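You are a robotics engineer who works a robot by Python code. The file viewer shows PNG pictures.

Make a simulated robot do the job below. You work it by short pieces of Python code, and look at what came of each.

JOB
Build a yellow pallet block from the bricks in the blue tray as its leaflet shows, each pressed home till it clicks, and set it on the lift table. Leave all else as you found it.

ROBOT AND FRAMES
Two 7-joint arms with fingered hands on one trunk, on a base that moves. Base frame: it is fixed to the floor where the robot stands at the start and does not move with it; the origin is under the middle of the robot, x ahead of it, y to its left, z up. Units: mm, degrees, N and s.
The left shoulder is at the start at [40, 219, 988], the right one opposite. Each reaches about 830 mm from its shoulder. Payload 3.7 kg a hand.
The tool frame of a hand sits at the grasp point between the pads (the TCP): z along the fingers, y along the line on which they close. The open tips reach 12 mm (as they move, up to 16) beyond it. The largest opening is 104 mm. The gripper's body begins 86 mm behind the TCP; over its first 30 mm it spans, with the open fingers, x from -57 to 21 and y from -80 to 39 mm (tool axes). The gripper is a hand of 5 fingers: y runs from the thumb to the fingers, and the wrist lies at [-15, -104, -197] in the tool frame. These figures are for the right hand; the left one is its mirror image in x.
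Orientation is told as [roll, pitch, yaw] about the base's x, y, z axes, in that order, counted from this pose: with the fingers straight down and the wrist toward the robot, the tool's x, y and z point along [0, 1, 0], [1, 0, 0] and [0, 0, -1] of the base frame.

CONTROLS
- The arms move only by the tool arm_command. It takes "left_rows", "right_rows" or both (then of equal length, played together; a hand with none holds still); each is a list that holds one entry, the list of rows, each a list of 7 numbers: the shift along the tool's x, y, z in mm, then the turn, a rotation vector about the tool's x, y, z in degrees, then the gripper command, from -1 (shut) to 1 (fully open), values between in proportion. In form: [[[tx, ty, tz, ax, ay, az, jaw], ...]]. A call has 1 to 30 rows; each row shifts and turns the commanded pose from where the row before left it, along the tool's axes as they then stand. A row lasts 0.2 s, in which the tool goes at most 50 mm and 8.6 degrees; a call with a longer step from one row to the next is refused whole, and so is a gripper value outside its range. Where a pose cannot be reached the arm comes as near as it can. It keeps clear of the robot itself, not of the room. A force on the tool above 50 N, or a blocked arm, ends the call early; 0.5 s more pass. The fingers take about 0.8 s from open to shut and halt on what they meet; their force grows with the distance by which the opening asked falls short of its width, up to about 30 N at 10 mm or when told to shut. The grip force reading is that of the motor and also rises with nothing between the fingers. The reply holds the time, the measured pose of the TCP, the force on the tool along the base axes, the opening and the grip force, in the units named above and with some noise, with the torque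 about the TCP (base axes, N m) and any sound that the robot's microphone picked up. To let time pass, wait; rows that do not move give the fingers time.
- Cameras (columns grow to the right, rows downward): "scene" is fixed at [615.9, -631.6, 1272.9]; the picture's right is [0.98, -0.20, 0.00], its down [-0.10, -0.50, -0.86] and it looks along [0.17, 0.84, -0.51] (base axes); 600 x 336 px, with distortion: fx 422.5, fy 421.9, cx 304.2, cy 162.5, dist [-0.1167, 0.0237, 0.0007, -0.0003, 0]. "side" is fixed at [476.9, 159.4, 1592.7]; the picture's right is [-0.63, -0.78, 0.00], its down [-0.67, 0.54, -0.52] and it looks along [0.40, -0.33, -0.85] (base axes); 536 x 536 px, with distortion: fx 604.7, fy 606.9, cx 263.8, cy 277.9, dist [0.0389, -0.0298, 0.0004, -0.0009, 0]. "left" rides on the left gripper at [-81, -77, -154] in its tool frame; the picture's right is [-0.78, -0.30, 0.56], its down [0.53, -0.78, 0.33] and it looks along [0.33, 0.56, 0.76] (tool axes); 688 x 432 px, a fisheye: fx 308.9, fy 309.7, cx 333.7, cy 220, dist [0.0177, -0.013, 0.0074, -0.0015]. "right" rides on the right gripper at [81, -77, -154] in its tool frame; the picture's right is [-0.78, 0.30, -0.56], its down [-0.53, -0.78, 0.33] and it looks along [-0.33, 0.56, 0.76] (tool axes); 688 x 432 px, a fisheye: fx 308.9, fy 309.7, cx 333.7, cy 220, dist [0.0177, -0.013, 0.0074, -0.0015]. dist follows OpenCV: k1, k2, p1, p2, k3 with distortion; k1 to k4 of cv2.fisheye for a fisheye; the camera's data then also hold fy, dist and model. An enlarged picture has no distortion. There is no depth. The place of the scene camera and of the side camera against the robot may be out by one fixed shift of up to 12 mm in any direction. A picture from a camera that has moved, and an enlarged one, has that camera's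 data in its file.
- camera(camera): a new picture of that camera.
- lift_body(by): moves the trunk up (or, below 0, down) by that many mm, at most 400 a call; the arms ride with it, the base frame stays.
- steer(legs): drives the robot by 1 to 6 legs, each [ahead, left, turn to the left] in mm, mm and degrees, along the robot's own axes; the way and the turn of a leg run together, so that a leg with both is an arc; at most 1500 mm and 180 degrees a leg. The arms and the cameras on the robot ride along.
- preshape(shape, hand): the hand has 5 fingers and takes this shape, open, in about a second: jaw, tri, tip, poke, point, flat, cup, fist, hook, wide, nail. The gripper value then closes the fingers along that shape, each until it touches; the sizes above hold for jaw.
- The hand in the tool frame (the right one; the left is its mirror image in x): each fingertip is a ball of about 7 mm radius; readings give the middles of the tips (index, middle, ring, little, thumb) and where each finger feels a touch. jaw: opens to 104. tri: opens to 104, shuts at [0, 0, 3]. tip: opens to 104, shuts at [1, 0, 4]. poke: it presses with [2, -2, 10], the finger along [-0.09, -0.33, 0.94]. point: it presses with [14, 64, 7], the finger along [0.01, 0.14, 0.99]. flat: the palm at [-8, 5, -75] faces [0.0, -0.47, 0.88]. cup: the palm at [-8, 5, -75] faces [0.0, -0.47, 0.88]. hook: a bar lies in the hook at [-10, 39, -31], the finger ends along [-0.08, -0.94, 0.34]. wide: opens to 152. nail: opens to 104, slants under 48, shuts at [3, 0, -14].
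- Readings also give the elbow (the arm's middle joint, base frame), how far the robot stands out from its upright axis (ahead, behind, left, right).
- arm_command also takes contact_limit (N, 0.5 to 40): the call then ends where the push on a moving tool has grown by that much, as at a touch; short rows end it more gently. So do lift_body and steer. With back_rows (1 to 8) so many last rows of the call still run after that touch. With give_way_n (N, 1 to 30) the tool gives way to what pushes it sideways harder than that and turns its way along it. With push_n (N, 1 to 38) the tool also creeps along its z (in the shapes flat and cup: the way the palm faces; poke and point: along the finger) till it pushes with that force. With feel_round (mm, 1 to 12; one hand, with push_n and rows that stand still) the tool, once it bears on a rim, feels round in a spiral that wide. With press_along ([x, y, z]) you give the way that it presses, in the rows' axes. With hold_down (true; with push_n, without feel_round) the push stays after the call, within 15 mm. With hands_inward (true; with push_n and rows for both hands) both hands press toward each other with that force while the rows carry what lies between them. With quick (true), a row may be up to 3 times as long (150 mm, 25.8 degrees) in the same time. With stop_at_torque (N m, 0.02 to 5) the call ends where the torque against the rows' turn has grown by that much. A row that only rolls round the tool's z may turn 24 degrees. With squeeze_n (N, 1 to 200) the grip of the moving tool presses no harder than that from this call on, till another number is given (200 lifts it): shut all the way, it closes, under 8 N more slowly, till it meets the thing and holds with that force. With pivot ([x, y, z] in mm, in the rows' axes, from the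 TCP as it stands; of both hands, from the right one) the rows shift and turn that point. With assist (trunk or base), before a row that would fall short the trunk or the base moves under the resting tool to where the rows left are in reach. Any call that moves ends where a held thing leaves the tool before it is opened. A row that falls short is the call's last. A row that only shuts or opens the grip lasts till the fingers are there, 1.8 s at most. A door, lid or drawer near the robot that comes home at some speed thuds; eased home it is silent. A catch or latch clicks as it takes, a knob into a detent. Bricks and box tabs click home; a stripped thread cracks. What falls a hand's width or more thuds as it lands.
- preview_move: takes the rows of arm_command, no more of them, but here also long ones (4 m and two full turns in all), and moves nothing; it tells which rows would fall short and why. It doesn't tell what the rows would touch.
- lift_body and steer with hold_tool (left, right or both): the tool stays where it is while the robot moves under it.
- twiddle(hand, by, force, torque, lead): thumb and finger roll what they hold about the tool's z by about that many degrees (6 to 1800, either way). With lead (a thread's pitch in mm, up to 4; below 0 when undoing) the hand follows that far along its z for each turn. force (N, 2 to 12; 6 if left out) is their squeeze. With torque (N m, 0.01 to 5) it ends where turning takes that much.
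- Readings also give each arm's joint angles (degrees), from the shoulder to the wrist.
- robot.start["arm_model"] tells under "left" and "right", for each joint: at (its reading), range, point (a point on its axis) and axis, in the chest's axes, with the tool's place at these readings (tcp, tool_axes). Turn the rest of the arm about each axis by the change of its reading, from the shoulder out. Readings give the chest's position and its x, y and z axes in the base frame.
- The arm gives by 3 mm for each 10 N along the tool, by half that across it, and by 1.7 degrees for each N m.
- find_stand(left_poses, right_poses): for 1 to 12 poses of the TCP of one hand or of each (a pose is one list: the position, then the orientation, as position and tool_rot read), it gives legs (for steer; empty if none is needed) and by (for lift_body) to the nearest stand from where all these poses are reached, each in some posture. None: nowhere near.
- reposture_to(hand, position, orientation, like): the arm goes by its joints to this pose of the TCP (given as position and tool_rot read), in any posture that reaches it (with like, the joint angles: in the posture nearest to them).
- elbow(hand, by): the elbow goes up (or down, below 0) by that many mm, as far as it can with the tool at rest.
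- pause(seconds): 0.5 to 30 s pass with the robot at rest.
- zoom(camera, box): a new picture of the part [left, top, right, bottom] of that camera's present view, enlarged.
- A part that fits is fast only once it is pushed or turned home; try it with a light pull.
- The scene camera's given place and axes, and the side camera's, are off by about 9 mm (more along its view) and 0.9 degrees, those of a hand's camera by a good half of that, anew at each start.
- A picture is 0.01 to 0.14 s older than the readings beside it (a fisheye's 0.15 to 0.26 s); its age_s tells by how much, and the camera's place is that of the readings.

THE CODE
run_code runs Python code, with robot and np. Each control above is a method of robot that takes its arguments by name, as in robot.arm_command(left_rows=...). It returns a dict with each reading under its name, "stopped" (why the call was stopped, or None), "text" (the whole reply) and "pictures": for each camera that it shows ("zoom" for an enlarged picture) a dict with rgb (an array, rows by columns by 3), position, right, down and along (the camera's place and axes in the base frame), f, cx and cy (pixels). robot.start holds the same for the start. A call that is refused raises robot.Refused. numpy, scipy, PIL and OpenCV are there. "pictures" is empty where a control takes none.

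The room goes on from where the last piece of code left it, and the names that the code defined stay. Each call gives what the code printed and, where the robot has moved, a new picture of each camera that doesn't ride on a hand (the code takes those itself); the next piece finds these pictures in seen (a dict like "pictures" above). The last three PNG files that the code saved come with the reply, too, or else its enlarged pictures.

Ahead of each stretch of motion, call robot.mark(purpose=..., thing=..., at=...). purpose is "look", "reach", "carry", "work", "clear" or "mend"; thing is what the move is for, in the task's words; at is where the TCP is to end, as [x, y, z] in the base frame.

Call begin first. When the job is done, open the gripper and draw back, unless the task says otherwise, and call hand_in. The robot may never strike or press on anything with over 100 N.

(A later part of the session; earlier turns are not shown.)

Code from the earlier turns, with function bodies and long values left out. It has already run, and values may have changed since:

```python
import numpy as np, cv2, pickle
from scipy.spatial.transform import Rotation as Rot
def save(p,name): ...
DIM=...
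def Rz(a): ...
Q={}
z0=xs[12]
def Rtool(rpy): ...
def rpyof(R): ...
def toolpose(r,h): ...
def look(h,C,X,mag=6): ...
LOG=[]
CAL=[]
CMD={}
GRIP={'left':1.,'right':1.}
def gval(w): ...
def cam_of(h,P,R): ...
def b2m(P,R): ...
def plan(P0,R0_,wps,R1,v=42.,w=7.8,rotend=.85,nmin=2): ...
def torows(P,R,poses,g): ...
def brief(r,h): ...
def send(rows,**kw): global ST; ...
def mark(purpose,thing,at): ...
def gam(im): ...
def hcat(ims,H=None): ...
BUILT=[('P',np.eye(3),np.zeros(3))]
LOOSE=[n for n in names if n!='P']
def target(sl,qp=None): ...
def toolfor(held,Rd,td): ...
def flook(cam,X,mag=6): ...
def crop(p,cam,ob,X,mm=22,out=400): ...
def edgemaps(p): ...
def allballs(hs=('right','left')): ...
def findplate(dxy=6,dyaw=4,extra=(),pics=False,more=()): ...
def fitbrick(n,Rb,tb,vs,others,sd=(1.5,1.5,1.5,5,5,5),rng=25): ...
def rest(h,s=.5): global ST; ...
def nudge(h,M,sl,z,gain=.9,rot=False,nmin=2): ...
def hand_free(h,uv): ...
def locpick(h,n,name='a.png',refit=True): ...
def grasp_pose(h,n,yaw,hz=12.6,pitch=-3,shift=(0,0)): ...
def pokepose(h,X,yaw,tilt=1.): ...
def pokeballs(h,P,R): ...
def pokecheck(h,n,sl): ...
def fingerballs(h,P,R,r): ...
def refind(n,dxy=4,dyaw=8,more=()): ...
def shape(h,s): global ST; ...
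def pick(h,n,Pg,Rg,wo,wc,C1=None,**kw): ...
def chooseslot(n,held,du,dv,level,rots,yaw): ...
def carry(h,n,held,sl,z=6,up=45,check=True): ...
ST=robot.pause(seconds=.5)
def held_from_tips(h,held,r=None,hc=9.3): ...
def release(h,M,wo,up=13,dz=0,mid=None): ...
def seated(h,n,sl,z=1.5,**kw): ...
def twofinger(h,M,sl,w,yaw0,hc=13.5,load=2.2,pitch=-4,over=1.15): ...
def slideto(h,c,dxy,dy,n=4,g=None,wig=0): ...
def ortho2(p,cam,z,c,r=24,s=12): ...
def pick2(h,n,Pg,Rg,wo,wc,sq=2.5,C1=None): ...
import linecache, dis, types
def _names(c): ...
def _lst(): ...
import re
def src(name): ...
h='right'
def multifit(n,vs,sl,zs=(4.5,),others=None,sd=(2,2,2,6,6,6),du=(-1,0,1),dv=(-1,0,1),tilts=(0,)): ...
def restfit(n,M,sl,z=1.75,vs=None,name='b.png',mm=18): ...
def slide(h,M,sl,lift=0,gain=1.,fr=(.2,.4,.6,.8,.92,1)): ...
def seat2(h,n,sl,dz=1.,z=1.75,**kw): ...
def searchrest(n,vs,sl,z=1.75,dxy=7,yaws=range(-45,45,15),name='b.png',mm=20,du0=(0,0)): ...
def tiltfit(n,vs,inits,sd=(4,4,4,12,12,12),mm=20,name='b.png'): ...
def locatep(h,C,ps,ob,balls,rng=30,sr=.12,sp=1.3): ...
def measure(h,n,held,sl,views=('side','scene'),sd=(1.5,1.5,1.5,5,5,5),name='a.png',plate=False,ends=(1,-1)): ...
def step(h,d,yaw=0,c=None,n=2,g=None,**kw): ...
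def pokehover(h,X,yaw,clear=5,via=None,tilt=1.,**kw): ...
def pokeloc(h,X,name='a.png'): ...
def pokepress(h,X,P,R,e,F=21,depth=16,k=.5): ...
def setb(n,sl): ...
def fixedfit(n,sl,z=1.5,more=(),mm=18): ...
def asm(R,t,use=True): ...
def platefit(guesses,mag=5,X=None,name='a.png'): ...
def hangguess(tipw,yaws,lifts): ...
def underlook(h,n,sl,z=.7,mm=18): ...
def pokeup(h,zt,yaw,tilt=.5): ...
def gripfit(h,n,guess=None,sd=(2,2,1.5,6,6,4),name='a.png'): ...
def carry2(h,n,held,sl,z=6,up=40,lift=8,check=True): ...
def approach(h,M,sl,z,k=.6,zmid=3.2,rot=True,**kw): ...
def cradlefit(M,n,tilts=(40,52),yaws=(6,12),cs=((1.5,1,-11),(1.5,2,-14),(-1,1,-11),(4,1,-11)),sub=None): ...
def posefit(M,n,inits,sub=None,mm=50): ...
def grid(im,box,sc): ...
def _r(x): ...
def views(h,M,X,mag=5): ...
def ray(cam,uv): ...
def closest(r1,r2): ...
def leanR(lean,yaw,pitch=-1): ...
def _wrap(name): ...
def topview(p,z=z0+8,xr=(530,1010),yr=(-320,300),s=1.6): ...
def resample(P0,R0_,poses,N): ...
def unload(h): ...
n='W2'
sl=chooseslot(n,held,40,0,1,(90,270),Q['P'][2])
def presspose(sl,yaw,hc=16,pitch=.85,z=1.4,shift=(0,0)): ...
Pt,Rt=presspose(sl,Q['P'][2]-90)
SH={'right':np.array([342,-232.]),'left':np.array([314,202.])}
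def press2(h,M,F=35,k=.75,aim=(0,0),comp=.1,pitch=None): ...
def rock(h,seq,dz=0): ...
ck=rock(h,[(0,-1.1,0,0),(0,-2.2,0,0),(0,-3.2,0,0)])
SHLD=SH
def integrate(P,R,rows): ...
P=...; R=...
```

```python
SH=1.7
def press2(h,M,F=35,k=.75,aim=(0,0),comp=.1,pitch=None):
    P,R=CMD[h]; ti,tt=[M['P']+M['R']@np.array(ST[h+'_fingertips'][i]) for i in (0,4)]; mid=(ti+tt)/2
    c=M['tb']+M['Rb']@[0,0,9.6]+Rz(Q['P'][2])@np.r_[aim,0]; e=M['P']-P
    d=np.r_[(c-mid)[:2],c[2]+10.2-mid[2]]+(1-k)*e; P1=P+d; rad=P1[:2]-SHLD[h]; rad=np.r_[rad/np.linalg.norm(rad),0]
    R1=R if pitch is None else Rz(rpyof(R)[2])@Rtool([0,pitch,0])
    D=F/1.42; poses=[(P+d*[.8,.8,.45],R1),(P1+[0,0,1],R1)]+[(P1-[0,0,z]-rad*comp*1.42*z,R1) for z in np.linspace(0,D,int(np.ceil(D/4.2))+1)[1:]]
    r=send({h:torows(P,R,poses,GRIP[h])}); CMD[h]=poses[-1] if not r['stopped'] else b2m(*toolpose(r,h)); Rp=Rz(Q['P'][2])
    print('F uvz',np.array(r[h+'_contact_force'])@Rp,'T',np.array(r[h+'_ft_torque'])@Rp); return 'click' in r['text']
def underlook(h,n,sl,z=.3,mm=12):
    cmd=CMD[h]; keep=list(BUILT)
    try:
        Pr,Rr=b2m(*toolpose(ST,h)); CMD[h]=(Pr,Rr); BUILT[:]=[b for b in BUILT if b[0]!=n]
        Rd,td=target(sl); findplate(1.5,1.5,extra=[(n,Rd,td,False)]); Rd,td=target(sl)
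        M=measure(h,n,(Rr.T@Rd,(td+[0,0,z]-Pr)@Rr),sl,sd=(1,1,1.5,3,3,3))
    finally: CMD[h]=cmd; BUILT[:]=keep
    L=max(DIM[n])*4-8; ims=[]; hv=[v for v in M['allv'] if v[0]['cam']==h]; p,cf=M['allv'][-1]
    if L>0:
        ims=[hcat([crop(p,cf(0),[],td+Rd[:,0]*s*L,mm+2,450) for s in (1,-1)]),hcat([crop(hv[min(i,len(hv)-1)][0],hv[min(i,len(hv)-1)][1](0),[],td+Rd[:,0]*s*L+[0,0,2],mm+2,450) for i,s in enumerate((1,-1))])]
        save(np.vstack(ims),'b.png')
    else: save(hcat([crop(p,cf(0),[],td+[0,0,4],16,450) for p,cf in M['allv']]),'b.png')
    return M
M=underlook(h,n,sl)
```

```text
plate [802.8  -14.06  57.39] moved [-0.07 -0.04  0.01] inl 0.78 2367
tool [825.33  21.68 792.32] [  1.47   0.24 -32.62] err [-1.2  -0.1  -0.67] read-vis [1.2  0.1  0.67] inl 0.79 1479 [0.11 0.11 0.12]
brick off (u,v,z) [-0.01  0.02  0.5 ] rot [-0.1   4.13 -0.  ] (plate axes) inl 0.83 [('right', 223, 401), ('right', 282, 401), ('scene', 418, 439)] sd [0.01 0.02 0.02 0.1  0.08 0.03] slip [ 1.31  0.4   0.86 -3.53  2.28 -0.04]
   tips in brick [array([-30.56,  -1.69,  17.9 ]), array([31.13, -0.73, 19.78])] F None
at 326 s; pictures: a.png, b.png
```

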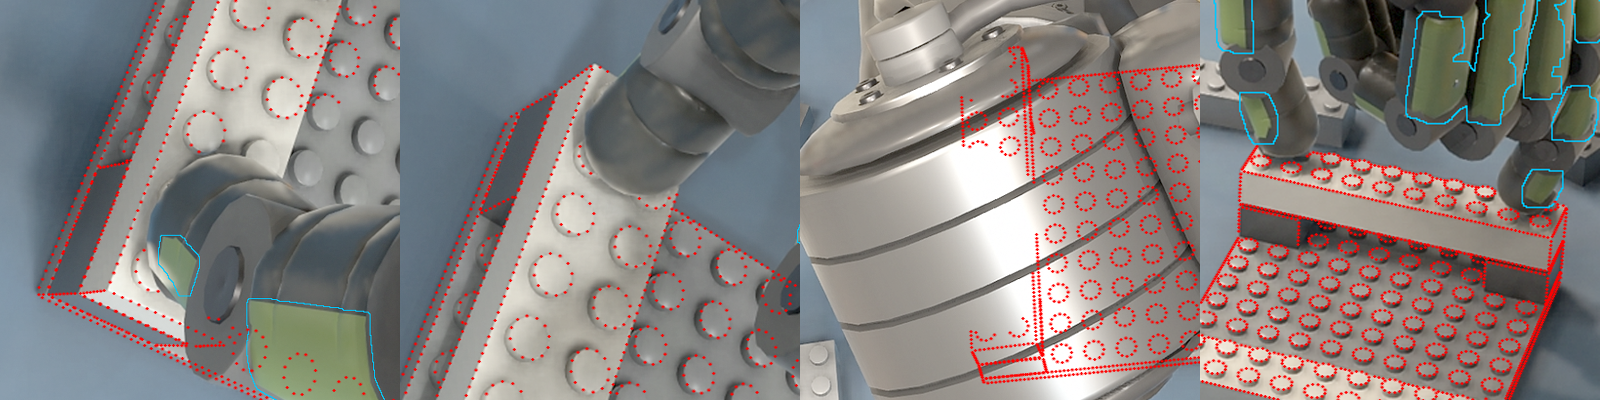

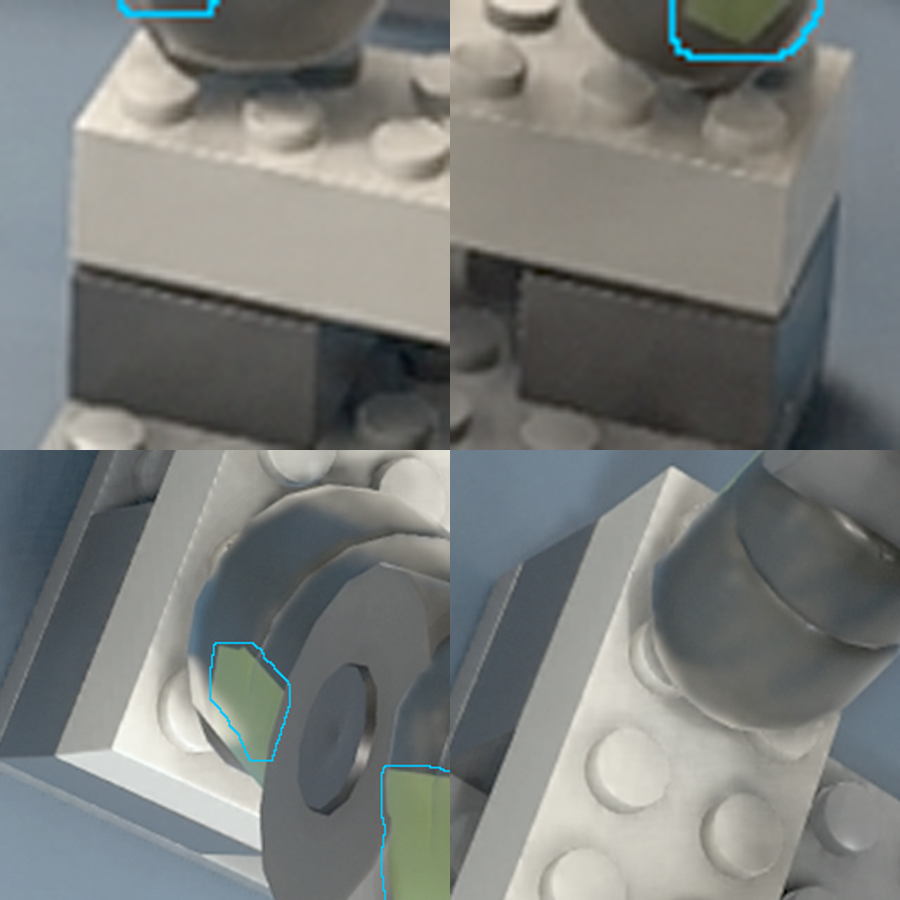

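```python
ck=rock(h,[(.7,.4,-1.2,0),(1.4,.8,-2.4,0),(2,1.2,-3.6,0),(2.5,1.2,-4.6,0)])
```

```text
>>> arm_command heard: click
right t 327.4 stop None pos [823.94  19.57 791.49] rot [4.3, 1.7, -32.2] F [3.7, 4.7, 37.0] w 47.2 gf 0.0 tips [0.7, 31.1, 3.5] [2.3, -30.9, 4.4] elb [640.9, -240.8, 1001.8]
    ['right_touch: [[3.5, 32.0, 10.9], -, -, -, [3.0, -34.1, 11.4]]', "right joints allow a turn about the tool's z of: [70.0, -90.0]", 'heard: click']
F uvz [ 5.95 -0.58 37.  ] T [ 0.33 -0.2   0.11]
at 327 s; pictures: scene, side
```

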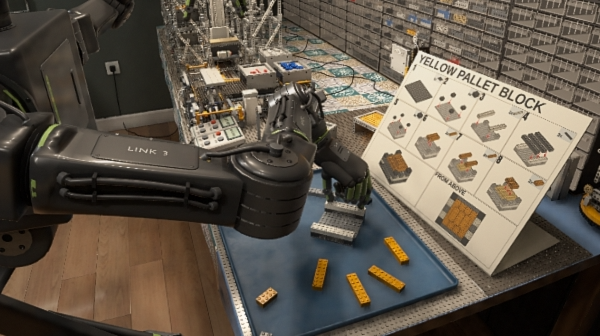

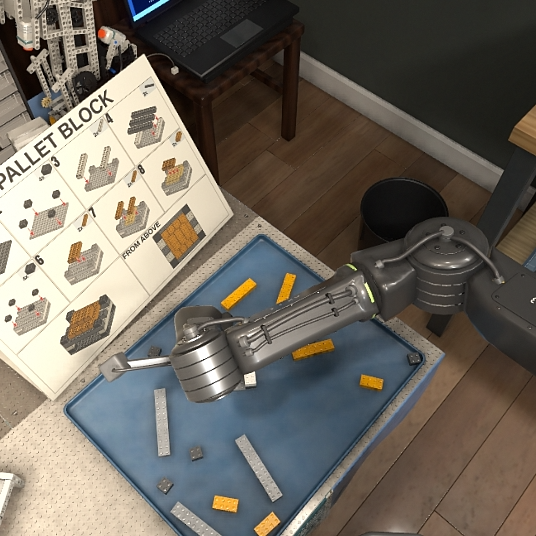

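```python
setb('W2',sl)
def nearyaw(a,ref): return (a-ref+90)%180-90+ref
def reachend(h,n,yaw,wo,thing,pre=None,top=48,hover=14,hz=10.8,pitch=0,shift=(0,0)):
    Pg,Rg=grasp_pose(h,n,yaw,hz=hz,pitch=pitch,shift=shift); mark('reach',thing,Pg)
    P,R=CMD[h]; poses=list(pre or []); Ps,Rs=poses[-1] if poses else (P,R); k0=len(poses); zt=max(z0+top,Ps[2]+8)
    poses+=plan(Ps,Rs,[np.r_[Ps[:2],zt+8],np.r_[Pg[:2]*.8+Ps[:2]*.2,zt+8],np.r_[Pg[:2],zt-6],Pg+[0,0,hover]],Rg)
    rows=torows(P,R,poses,[GRIP[h]]*k0+[gval(wo)]*(len(poses)-k0))
    pv=robot.preview_move(**{h+'_rows':[rows]})['text']; assert pv.startswith('every'),pv
    r=send({h:rows},squeeze_n=200); CMD[h]=poses[-1]; rest(h,.6); return Pg,Rg
def lochand(h,n,k=.6):
    cmd=CMD[h]; C1=locpick(h,n); P,R=CMD[h]; e=P-cmd[0]; CMD[h]=(cmd[0]+k*e,cmd[1])
    Rb=Rz(Q[n][2]); print('tips in brick',[(P+R@np.array(ST[h+'_fingertips'][i])-np.r_[Q[n][:2],z0])@Rb for i in (0,4)]); return C1
n='G1'; yw=nearyaw(Q[n][2],-30)
Pg,Rg=reachend(h,n,yw,104,'grey 2x12 brick',pre=unload(h))
findplate(2,2); refind(n,3,3); C1=lochand(h,n)
```

```text
right t 329.5 stop None pos [784.88  96.54 780.23] rot [0.1, 0.0, -29.2] F [-0.2, -0.3, -0.1] w 97.4 gf 0.0 tips [0.3, 57.8, 1.7] [0.7, -59.1, 1.8] elb [629.7, -160.1, 1002.2]
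    ["right joints allow a turn about the tool's z of: [40.0, -170.0]"]
plate [805.74 -16.93  54.23] moved [ 2.95 -2.86 -3.16] inl 0.82 3731
G1 [785.93 101.69 150.63] moved [ 1.43  1.9  -0.  ] 0.84 642
tool [784.31  97.61 780.22] [  0.03  -0.02 -29.24] err [-0.19 -2.18 -0.91] inl 0.72 [] [-11   1] reading-vision [ 0.77 -1.38 -0.09]
tips in brick [array([-58.39,   3.91,  22.21]), array([58.51,  3.79, 22.07])]
at 334 s; pictures: scene, side, a.png
```

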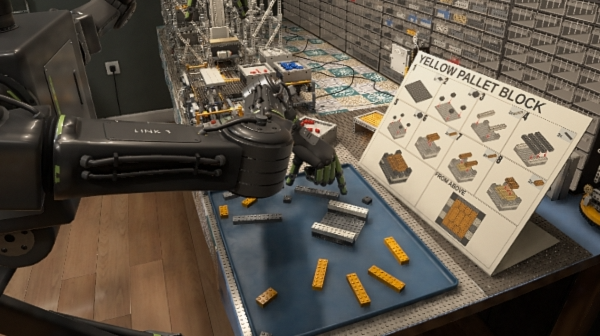

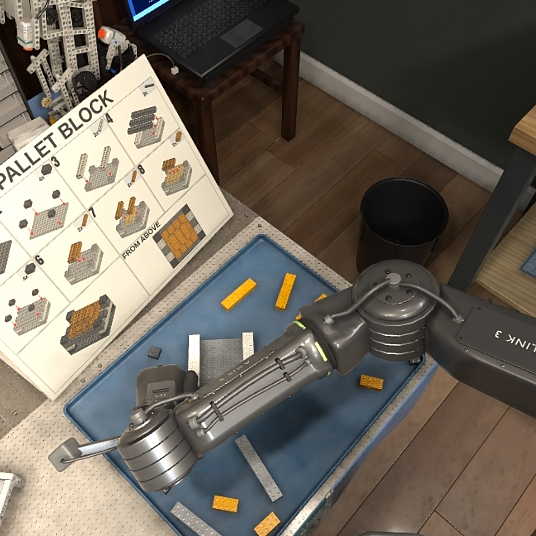

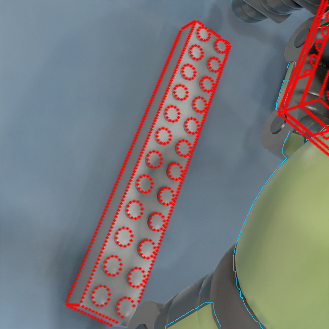

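```python
for n_ in ('Y8b','Y8c','Y8d','G2','Y4a','Y4b','Y4c','D4','D5','D7','D8','G3'): Q[n_]=Q[n_]+[1.1,1.7,0]
def pickend(h,n,yaw,wo,sq=5,hz=10.8,pitch=0,shift=(0,0),L=None):
    Pg,Rg=grasp_pose(h,n,yaw,hz=hz,pitch=pitch,shift=shift); L=max(DIM[n])*8 if L is None else L
    r=pick2(h,n,Pg,Rg,wo,L-9,sq=sq); rest(h); brief(ST,h)
    ti,tt=[np.array(ST[h+'_fingertips'][i]) for i in (0,4)]; Pr,Rr=b2m(*toolpose(ST,h)); LOOSE.remove(n)
    return Rr.T@Rz(Q[n][2]),(ti+tt)/2+[0,0,9.0]
yw=nearyaw(Q[n][2],-30); held=pickend(h,n,yw,104)
X=np.r_[Q[n][:2],z0+6]; Pr,Rr=b2m(*toolpose(ST,h)); q=flook('scene',X); ph=look(h,cam_of(h,Pr,Rr),X,4)
save(hcat([cv2.resize(gam(q['rgb']),(900,498),interpolation=cv2.INTER_CUBIC),cv2.resize(gam(ph['rgb']),(498,498))]),'a.png')
```

```text
right t 339.0 stop None pos [786.98 101.13 767.33] rot [0.2, 0.0, -29.2] F [0.7, 0.6, 0.7] w 92.9 gf 5.0 tips [0.1, 51.1, 3.5] [-0.4, -56.6, 3.2] elb [627.5, -151.1, 998.5]
    ['left_mean force: [-0.07, 0.13, 0.01]', 'right_mean force: [0.25, -0.05, 0.51]', 'right_touch: [[-0.4, 46.3, 1.9], -, -, -, [0.1, -50.1, 1.6]]', "right joints allow a turn about the tool's z of: [30.0, -160.0]"]
right t 339.5 stop None pos [786.98 101.13 767.33] rot [0.2, 0.0, -29.2] F [0.5, -0.1, 0.7] w 92.9 gf 4.2 tips [0.1, 51.1, 3.5] [-0.4, -56.6, 3.2] elb [627.5, -151.1, 998.5]
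    ['left_mean force: [0.16, -0.2, -0.15]', 'right_mean force: [0.85, -0.17, 1.37]', 'right_touch: [[0.0, 46.0, 2.7], -, -, -, [-0.2, -50.8, 1.5]]']
at 339 s; pictures: scene, side, a.png
```

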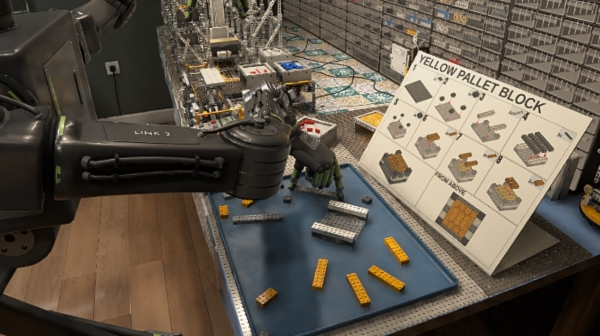

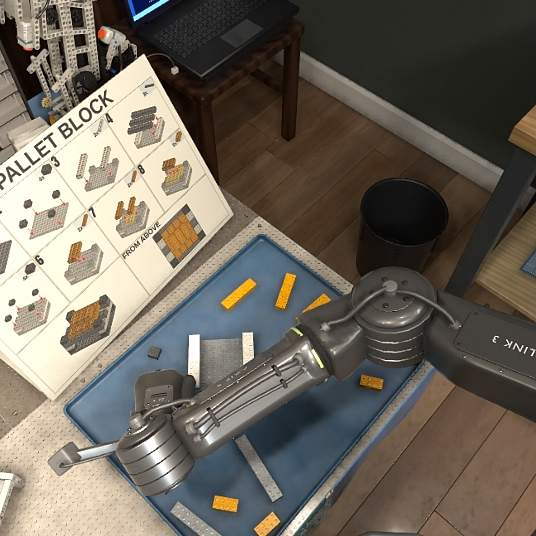

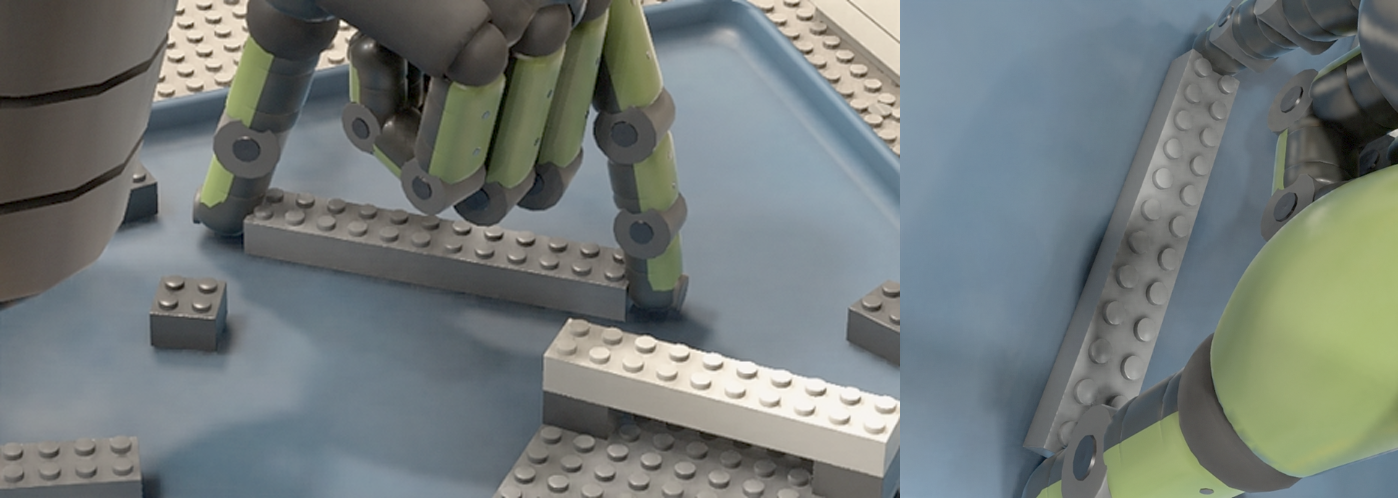

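```python
held=(held[0],held[1]-[0,0,1.4])
sl=chooseslot(n,held,0,0,2,(0,180),Q['P'][2])
mark('carry','grey 2x12 brick',toolfor(held,*target(sl))[0])
r=carry2(h,n,held,sl,z=6.5,up=24,lift=12)
M=measure(h,n,held,sl,sd=(2,2,2,6,6,4),plate=(2,2))
```

```text
right t 342.9 stop None pos [807.16 -15.94 797.3 ] rot [0.3, 0.1, 54.3] F [0.7, -0.9, -0.6] w 92.9 gf 4.6 tips [0.1, 51.1, 3.5] [-0.4, -56.6, 3.2] elb [618.3, -369.0, 1049.4]
    ['right_touch: [[0.0, 45.8, 3.0], -, -, -, [0.1, -50.5, 1.9]]', "right joints allow a turn about the tool's z of: [180.0, -110.0]"]
plate [805.7  -17.    54.26] moved [-0.04 -0.08  0.03] inl 0.83 2940
tool [807.51 -15.04 797.72] [ 0.27  0.29 54.48] err [ 0.27 -0.41  1.54] read-vis [-0.75 -1.   -0.72] inl 0.75 2556 [0.06 0.08 0.06]
brick off (u,v,z) [0.69 0.19 6.73] rot [0.45 0.45 0.11] (plate axes) inl 0.77 [('right', 223, 556), ('right', 325, 556), ('side', 530, 559), ('scene', 328, 367)] sd [0.02 0.01 0.03 0.07 0.09 0.03] slip [ 0.02  1.04 -1.32  0.13  0.36  0.11]
   tips in brick [array([-52.97,   0.23,   8.91]), array([54.73,  0.93,  8.92])] F [-0.26, -0.11, 0.07]
at 343 s; pictures: scene, side, a.png
```

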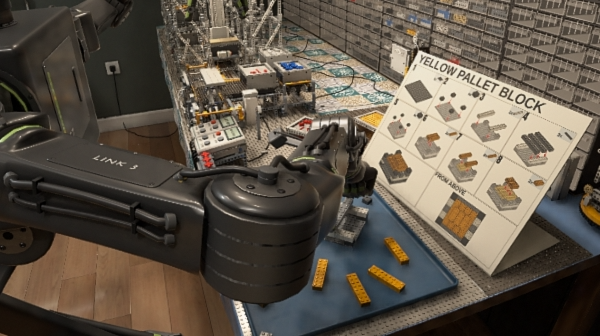

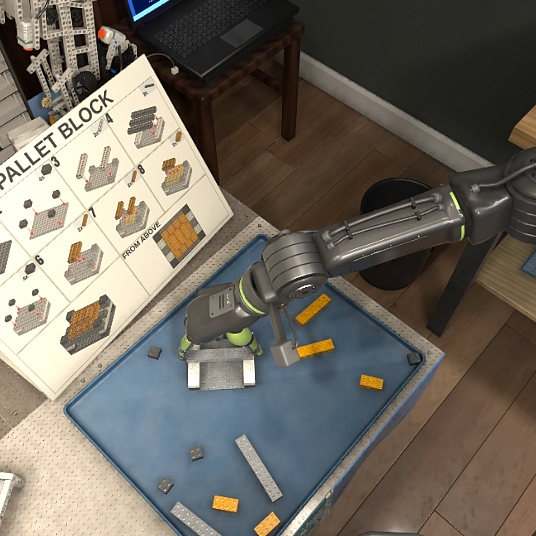

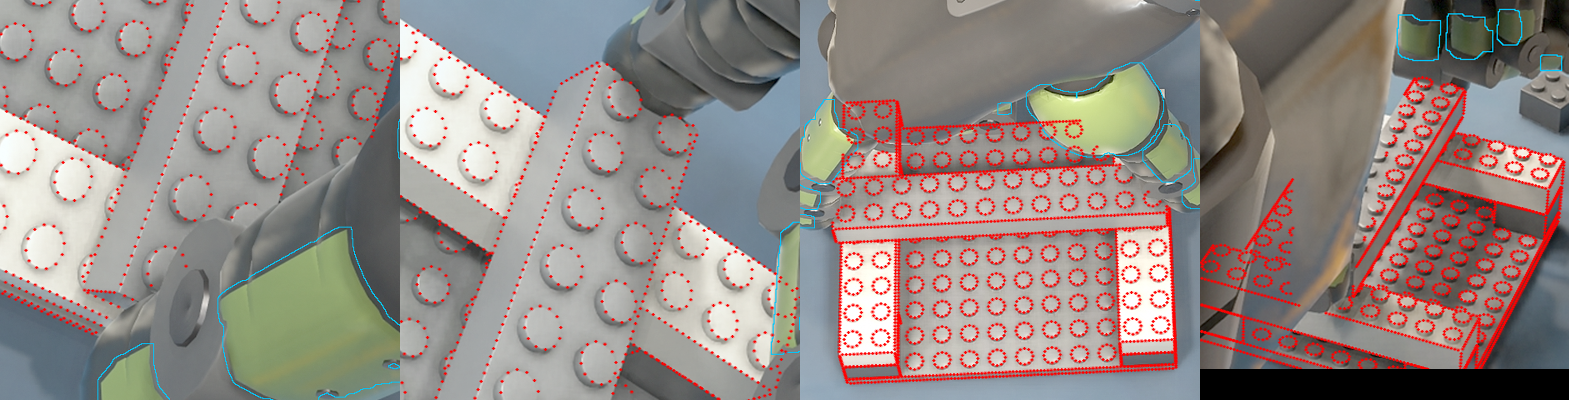

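```python
r=approach(h,M,sl,.2,k=.6)
M=measure(h,n,M['held'],sl,sd=(1.5,1.5,1.5,3,3,3),plate=(1.5,1.5))
```

```text
right t 344.7 stop None pos [808.87 -16.84 792.41] rot [-0.3, -0.3, 54.4] F [0.4, -1.1, 0.5] w 92.9 gf 4.7 tips [0.1, 51.1, 3.5] [-0.4, -56.6, 3.2] elb [613.0, -369.9, 1047.4]
    ['right_touch: [[-0.3, 45.5, 2.2], -, -, -, [-0.4, -50.4, 2.1]]', "right joints allow a turn about the tool's z of: [180.0, -110.0]"]
plate [805.69 -16.99  54.27] moved [-0.02  0.01  0.01] inl 0.82 2853
tool [808.35 -15.39 792.48] [-0.35 -0.1  54.48] err [1.22 0.34 1.28] read-vis [ 0.22 -1.35 -0.07] inl 0.72 2589 [0.06 0.08 0.06]
brick off (u,v,z) [ 1.08 -1.01  1.78] rot [0.21 0.17 0.28] (plate axes) inl 0.79 [('right', 240, 555), ('right', 329, 555), ('side', 537, 557), ('scene', 324, 384)] sd [0.02 0.01 0.03 0.07 0.08 0.03] slip [ 0.22 -0.02  0.3   0.12  0.39  0.17]
   tips in brick [array([-52.85,   0.18,   8.72]), array([54.85,  0.56,  8.5 ])] F [0.21, -0.14, 1.78]
at 345 s; pictures: scene, side, a.png
```

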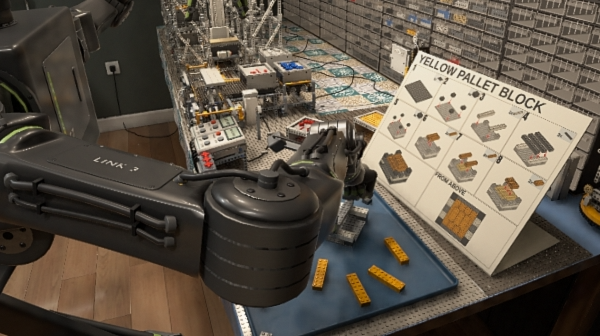

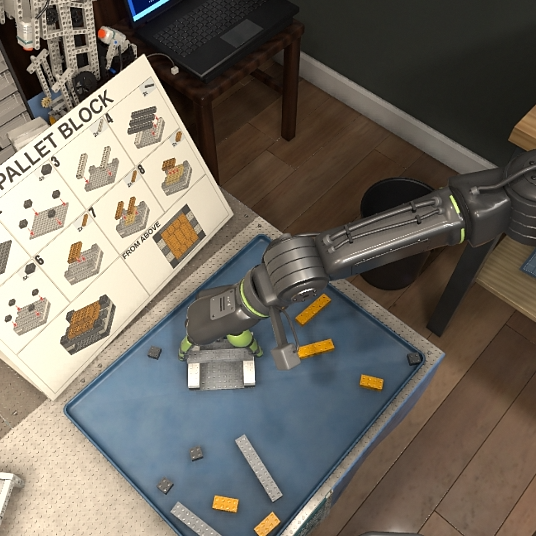

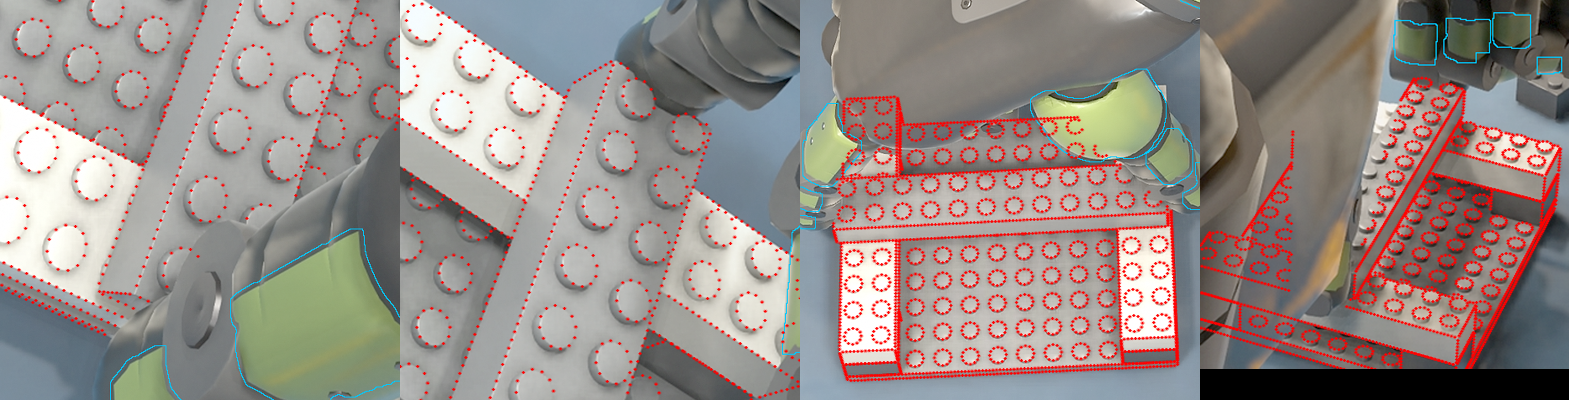

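```python
def slidein(h,n,M,sl,over=.9,dz=-.2,plate=(2,2)):
    o=M['off'][:2]; d=-o*(1+over/max(np.linalg.norm(o),.3))
    step(h,[d[0],d[1],dz],yaw=-M['rot'][2],c=M['tb'],n=3)
    return measure(h,n,M['held'],sl,sd=(1.5,1.5,1.5,3,3,3),plate=plate)
M=slidein(h,n,M,sl)
```

```text
right t 346.0 stop None pos [806.26 -15.04 792.1 ] rot [-0.3, -0.3, 54.4] F [0.7, 1.5, 0.8] w 92.9 gf 4.7 tips [0.1, 51.1, 3.5] [-0.4, -56.6, 3.2] elb [615.6, -370.3, 1048.5]
    ['right_touch: [[0.4, 45.6, 2.3], -, -, -, [-0.2, -49.2, 2.3]]', "right joints allow a turn about the tool's z of: [190.0, -110.0]"]
plate [805.68 -16.91  54.23] moved [-0.    0.07 -0.04] inl 0.83 2795
tool [806.37 -15.54 792.21] [-0.34 -0.18 54.49] err [1.56 0.65 1.2 ] read-vis [-0.2  0.4 -0.2] inl 0.72 2589 [0.06 0.08 0.06]
brick off (u,v,z) [-0.06  0.29  1.68] rot [-0.62  0.06  0.35] (plate axes) inl 0.78 [('right', 241, 554), ('right', 314, 554), ('side', 536, 556), ('scene', 321, 385)] sd [0.02 0.01 0.03 0.07 0.09 0.03] slip [ 0.19  0.08  0.17 -0.47 -0.71  0.03]
   tips in brick [array([-52.68,   0.15,   8.52]), array([55.03,  0.47,  8.35])] F [1.26, 0.35, 1.73]
at 346 s; pictures: scene, side, a.png
```

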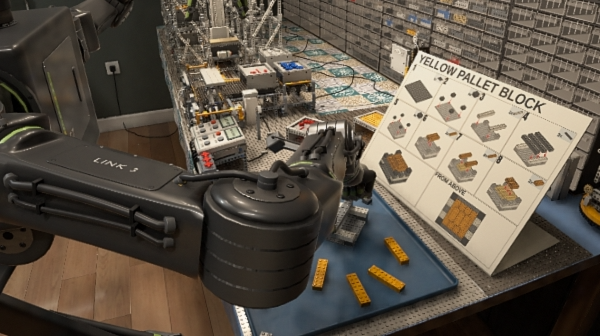

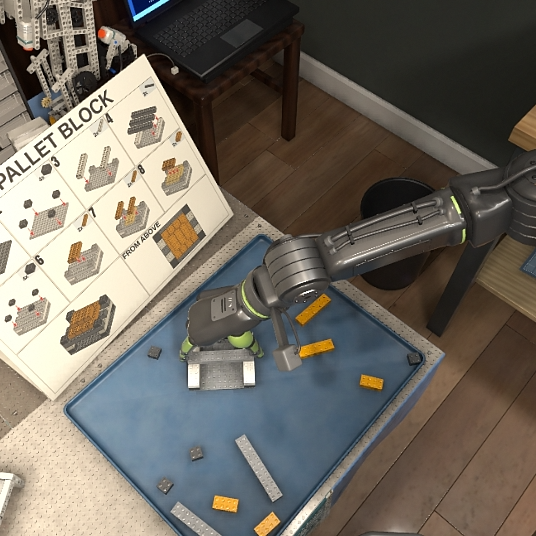

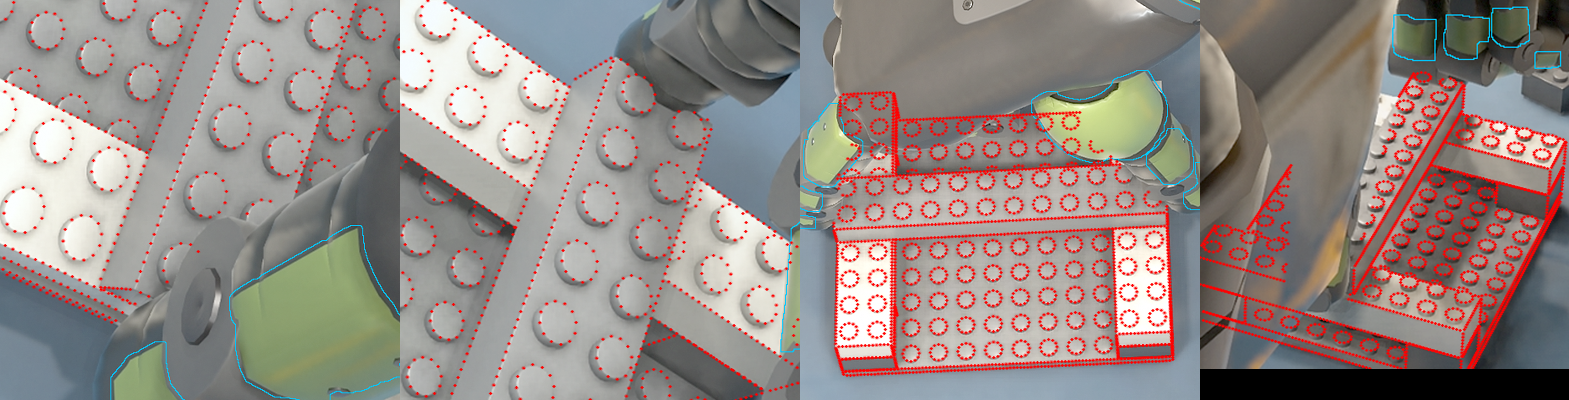

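```python
step(h,[.1,-.9,-.2],yaw=-.6,c=M['tb'],n=2)
M=measure(h,n,M['held'],sl,sd=(1.5,1.5,1.5,3,3,3),plate=(2,2))
```

```text
right t 347.3 stop None pos [806.57 -16.24 791.6 ] rot [-0.1, -0.4, 53.5] F [0.1, -0.4, 0.4] w 91.1 gf 4.9 tips [-0.9, 53.2, 4.5] [-1.1, -54.9, 3.0] elb [614.6, -371.9, 1045.7]
    ['right_touch: [[-0.9, 46.1, 2.4], -, -, -, [0.0, -49.3, 0.7]]', "right joints allow a turn about the tool's z of: [180.0, -110.0]"]
plate [805.91 -16.92  53.95] moved [ 0.23 -0.01 -0.28] inl 0.81 2809
tool [806.45 -16.02 791.71] [-0.11 -0.2  53.56] err [0.84 0.61 0.91] read-vis [ 0.22 -0.12  0.09] inl 0.73 2567 [0.06 0.08 0.06]
brick off (u,v,z) [-0.11  0.07  1.68] rot [-0.72  0.02 -0.06] (plate axes) inl 0.77 [('right', 227, 550), ('right', 333, 550), ('side', 535, 558), ('scene', 300, 370)] sd [0.02 0.01 0.03 0.07 0.09 0.03] slip [ 0.34  0.27  0.5  -0.18 -0.29  0.24]
   tips in brick [array([-54.36,   1.27,   7.  ]), array([53.75,  0.85,  8.09])] F [0.12, -0.69, 1.29]
at 348 s; pictures: scene, side, a.png
```

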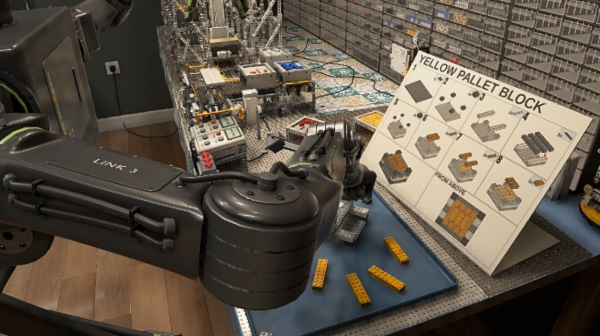

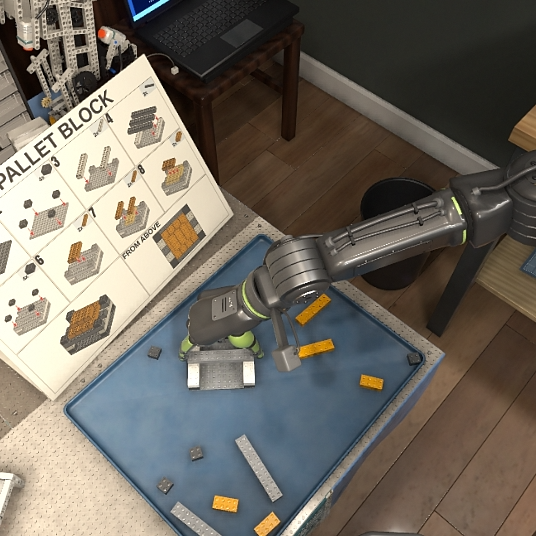

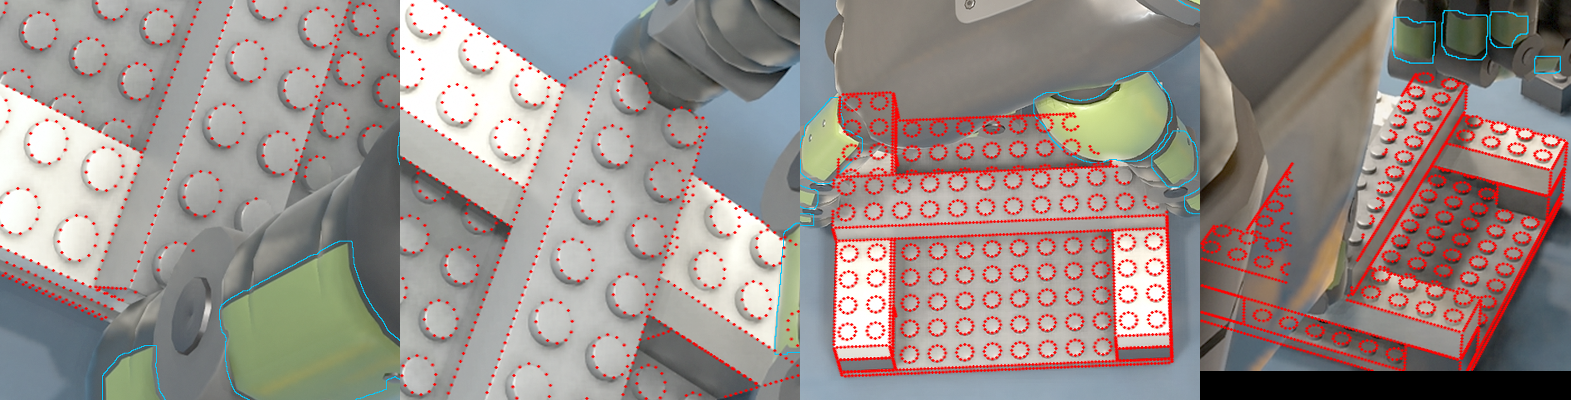

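```python
def topress(h,n,M,sl,yaw,wo,wp=47,thing='',pitch=1.6,shift=(0,0),z=1.4):
    CAL.append((h,*toolpose(ST,h),M['C'],1.)); P,R=CMD[h]; e=M['P']-P
    Pt,Rt=presspose(sl,yaw,pitch=pitch,shift=shift,z=z); Pt=Pt-.6*e*[1,1,0]; mark('work',thing,Pt-[0,0,8])
    poses=[(P,R),(P+[0,0,2],R),(P+[0,0,10],R),(np.r_[P[:2],Pt[2]],R)]; poses+=plan(poses[-1][0],R,[Pt],Rt,v=8,w=8,nmin=3)
    gs=[gval(wo)]*4+[gval(w_) for w_ in np.linspace(wo,wp,len(poses)-4)[1:]]+[gval(wp)]
    r=send({h:torows(P,R,poses,gs)},squeeze_n=200); CMD[h]=poses[-1]; rest(h,.8)
    return seat2(h,n,sl,dz=0,z=z,plate=(2,2))
M=topress(h,n,M,sl,Q['P'][2],104,thing='grey 2x12 brick'); print(ST['right_fingertips'])
```

```text
right t 350.5 stop None pos [805.36 -15.63 808.7 ] rot [0.1, 1.5, 53.8] F [0.7, 0.4, 0.7] w 44.0 gf 0.1 tips [0.8, 27.4, 3.7] [1.0, -27.1, 2.9] elb [619.6, -369.5, 1057.6]
    ["right joints allow a turn about the tool's z of: [180.0, -110.0]"]
plate [805.92 -16.91  53.87] moved [ 0.01  0.01 -0.08] inl 0.83 3060
tool [806.38 -15.56 808.38] [ 0.08  1.62 53.87] err [ 0.58  1.53 -0.84] read-vis [-1.03  0.03  0.22] inl 0.73 2961 [0.07 0.08 0.05]
brick off (u,v,z) [ 0.   -0.01  1.48] rot [-0.82 -0.06  0.04] (plate axes) inl 0.79 [('right', 285, 527), ('right', 288, 527), ('side', 487, 509), ('scene', 406, 477)] sd [0.02 0.01 0.03 0.07 0.09 0.02] slip [-0.59 -1.5   0.92 -0.46 -0.77  0.04]
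   tips in brick [array([-32.36,   0.3 ,  22.96]), array([29.88,  0.  , 25.99])] F [-0.1, -0.11, -0.56]
[[-0.4, 31.1, 4.3], [-9.0, -3.4, -47.6], [-25.2, -6.4, -55.1], [-35.8, -8.5, -61.8], [-0.1, -31.2, 3.1]]
at 351 s; pictures: scene, side, a.png
```

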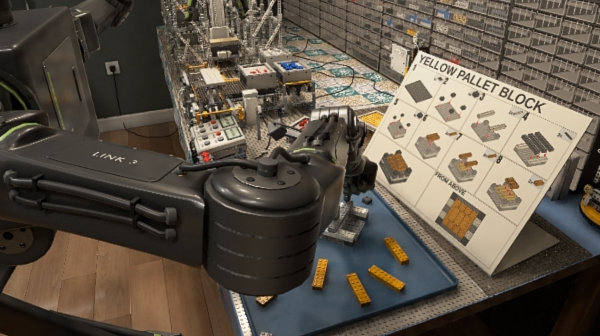

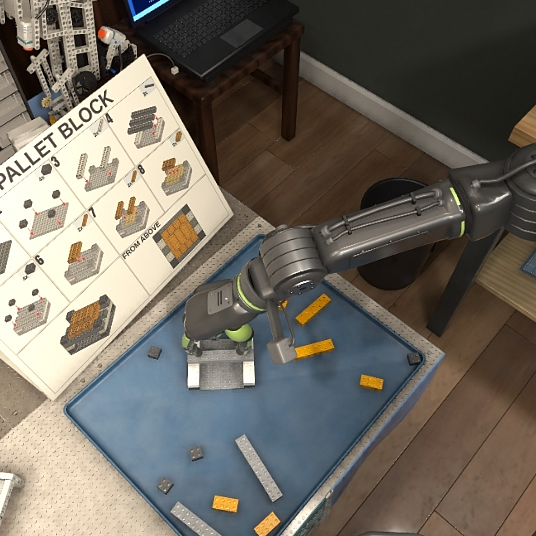

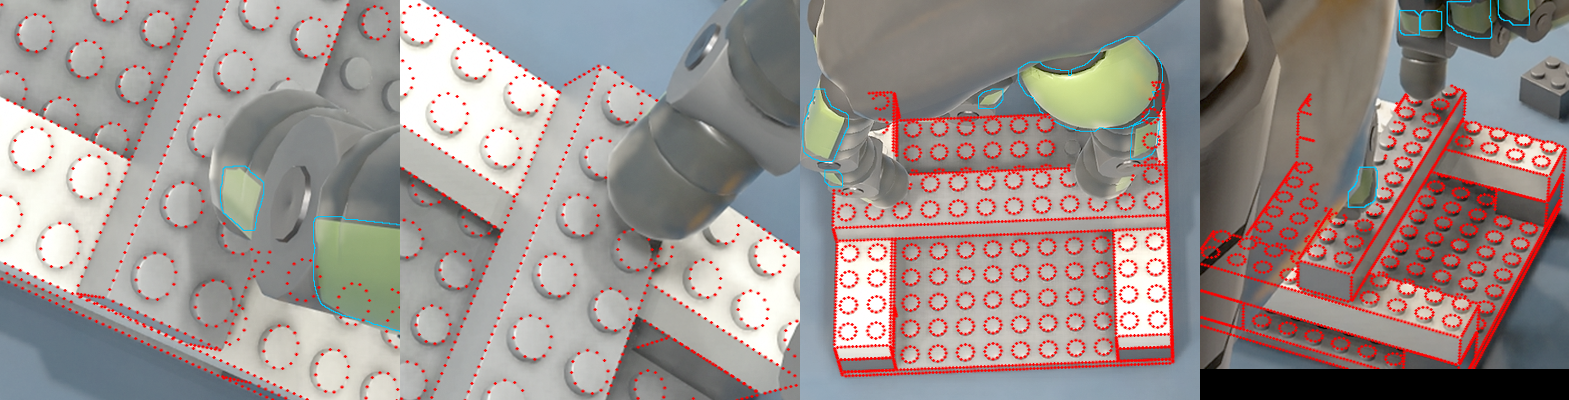

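```python
ck=press2(h,M,F=36,aim=(0,-.8))
```

```text
right t 353.3 stop None pos [806.66 -15.74 799.  ] rot [-0.4, 0.0, 53.7] F [1.7, -1.6, 31.4] w 47.3 gf 0.0 tips [-0.4, 29.6, 3.3] [-1.5, -30.7, 2.2] elb [614.9, -367.6, 1051.8]
    ['right_touch: [[1.5, 32.5, 11.5], -, -, -, [1.6, -35.2, 10.9]]', "right joints allow a turn about the tool's z of: [180.0, -110.0]"]
F uvz [-0.29 -2.32 31.4 ] T [ 0.   -0.26 -0.03]
at 353 s; pictures: scene, side
```

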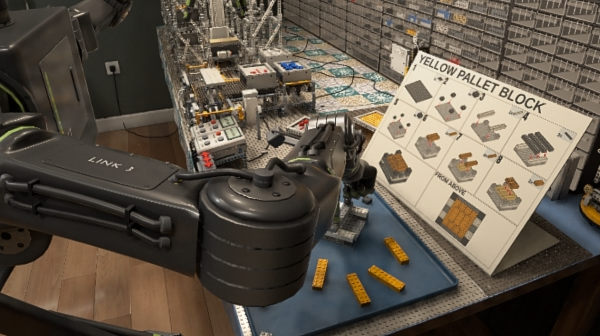

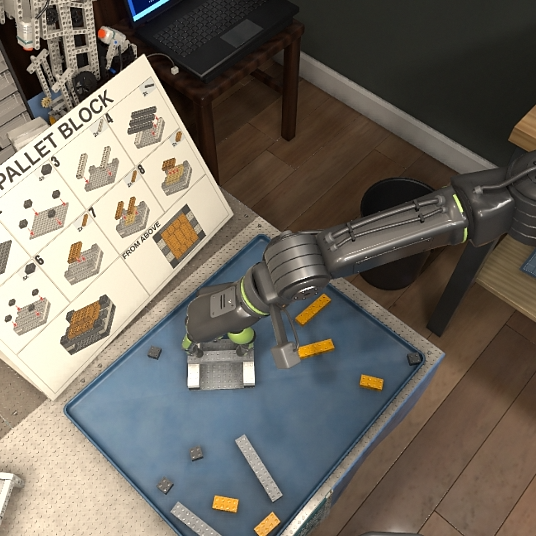

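```python
M=underlook(h,n,sl)
```

```text
plate [805.89 -16.91  53.88] moved [-0.03  0.01  0.  ] inl 0.87 2666
tool [807.   -15.8  800.64] [-0.38  0.19 53.78] err [ 0.34 -0.06  1.64] read-vis [-0.34  0.06 -1.64] inl 0.76 3038 [0.06 0.07 0.05]
brick off (u,v,z) [ 0.07 -0.11  0.36] rot [-3.41 -0.03  0.03] (plate axes) inl 0.78 [('right', 229, 470), ('right', 264, 470), ('side', 444, 469), ('scene', 292, 349)] sd [0.02 0.01 0.03 0.08 0.1  0.03] slip [-0.4   0.25 -1.59 -1.87 -2.93 -0.  ]
   tips in brick [array([-31.08,   1.7 ,  18.07]), array([29.22,  2.74, 19.35])] F None
at 353 s; pictures: a.png, b.png
```

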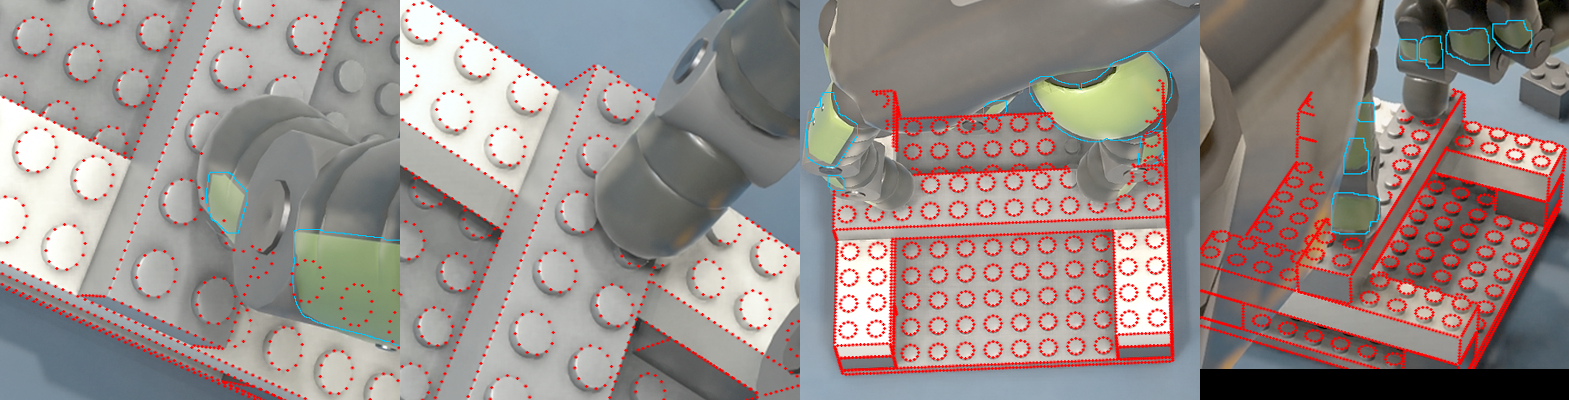

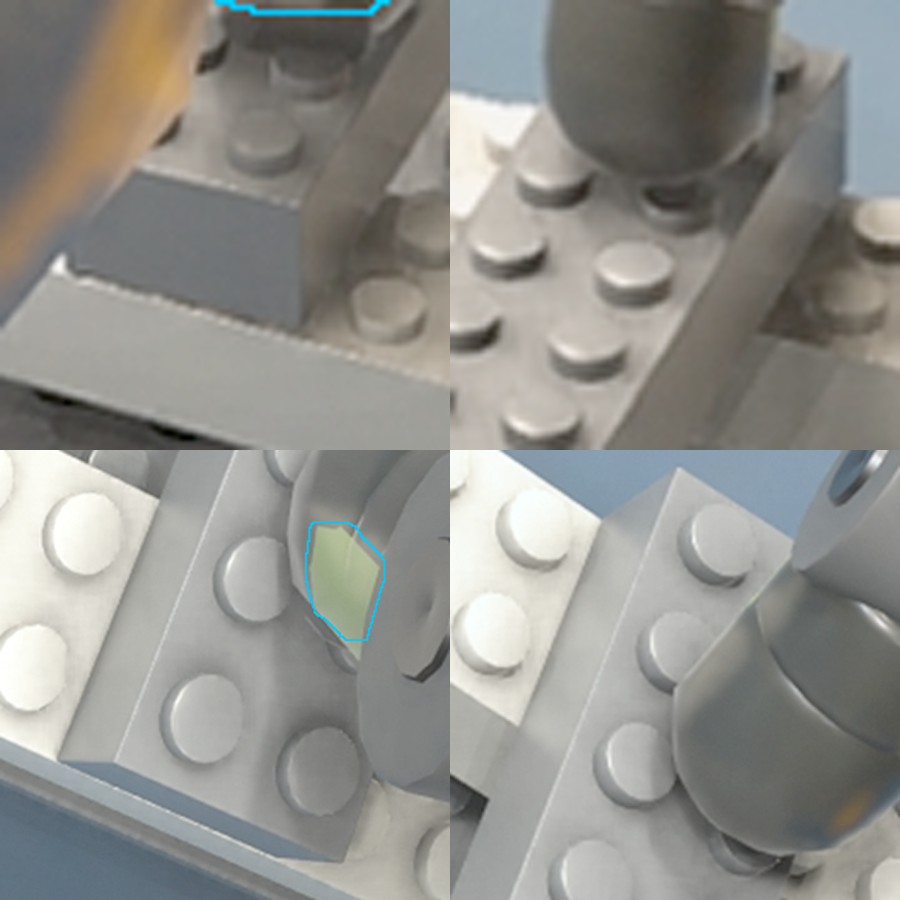

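```python
def rock(h,seq):
    """seq: (roll,pitch,du,dv,dz) offsets from the present commanded pose"""
    P,R=CMD[h]; Rp=Rz(Q['P'][2]); y=rpyof(R)[2]
    poses=[(P+Rp@[a,b_,-dz],Rz(y)@Rot.from_euler('xy',[ro,pi],degrees=True).as_matrix()@Rz(-y)@R) for ro,pi,a,b_,dz in seq]
    r=send({h:torows(P,R,poses,GRIP[h])}); CMD[h]=poses[-1]
    print('F uvz',np.array(r[h+'_contact_force'])@Rp,'T',np.array(r[h+'_ft_torque'])@Rp); return 'click' in r['text']
def ramp(v,n=3): return [tuple(np.array(v,float)*s) for s in np.arange(1,n+1)/n]
ck=rock(h,ramp((2,-.5,0,-3.2,3.5)))
```

```text
>>> arm_command heard: click
right t 354.3 stop None pos [810.36 -17.93 800.71] rot [1.8, -0.3, 54.2] F [-0.6, -2.0, 38.0] w 46.9 gf 0.0 tips [1.3, 29.2, 4.2] [1.6, -30.9, 3.5] elb [613.5, -371.7, 1044.9]
    ['right_touch: [[2.3, 32.1, 10.6], -, -, -, [1.8, -34.8, 11.7]]', "right joints allow a turn about the tool's z of: [180.0, -100.0]", 'heard: click']
F uvz [-1.97 -0.69 38.  ] T [ 0.07  0.2  -0.04]
at 354 s; pictures: scene, side
```

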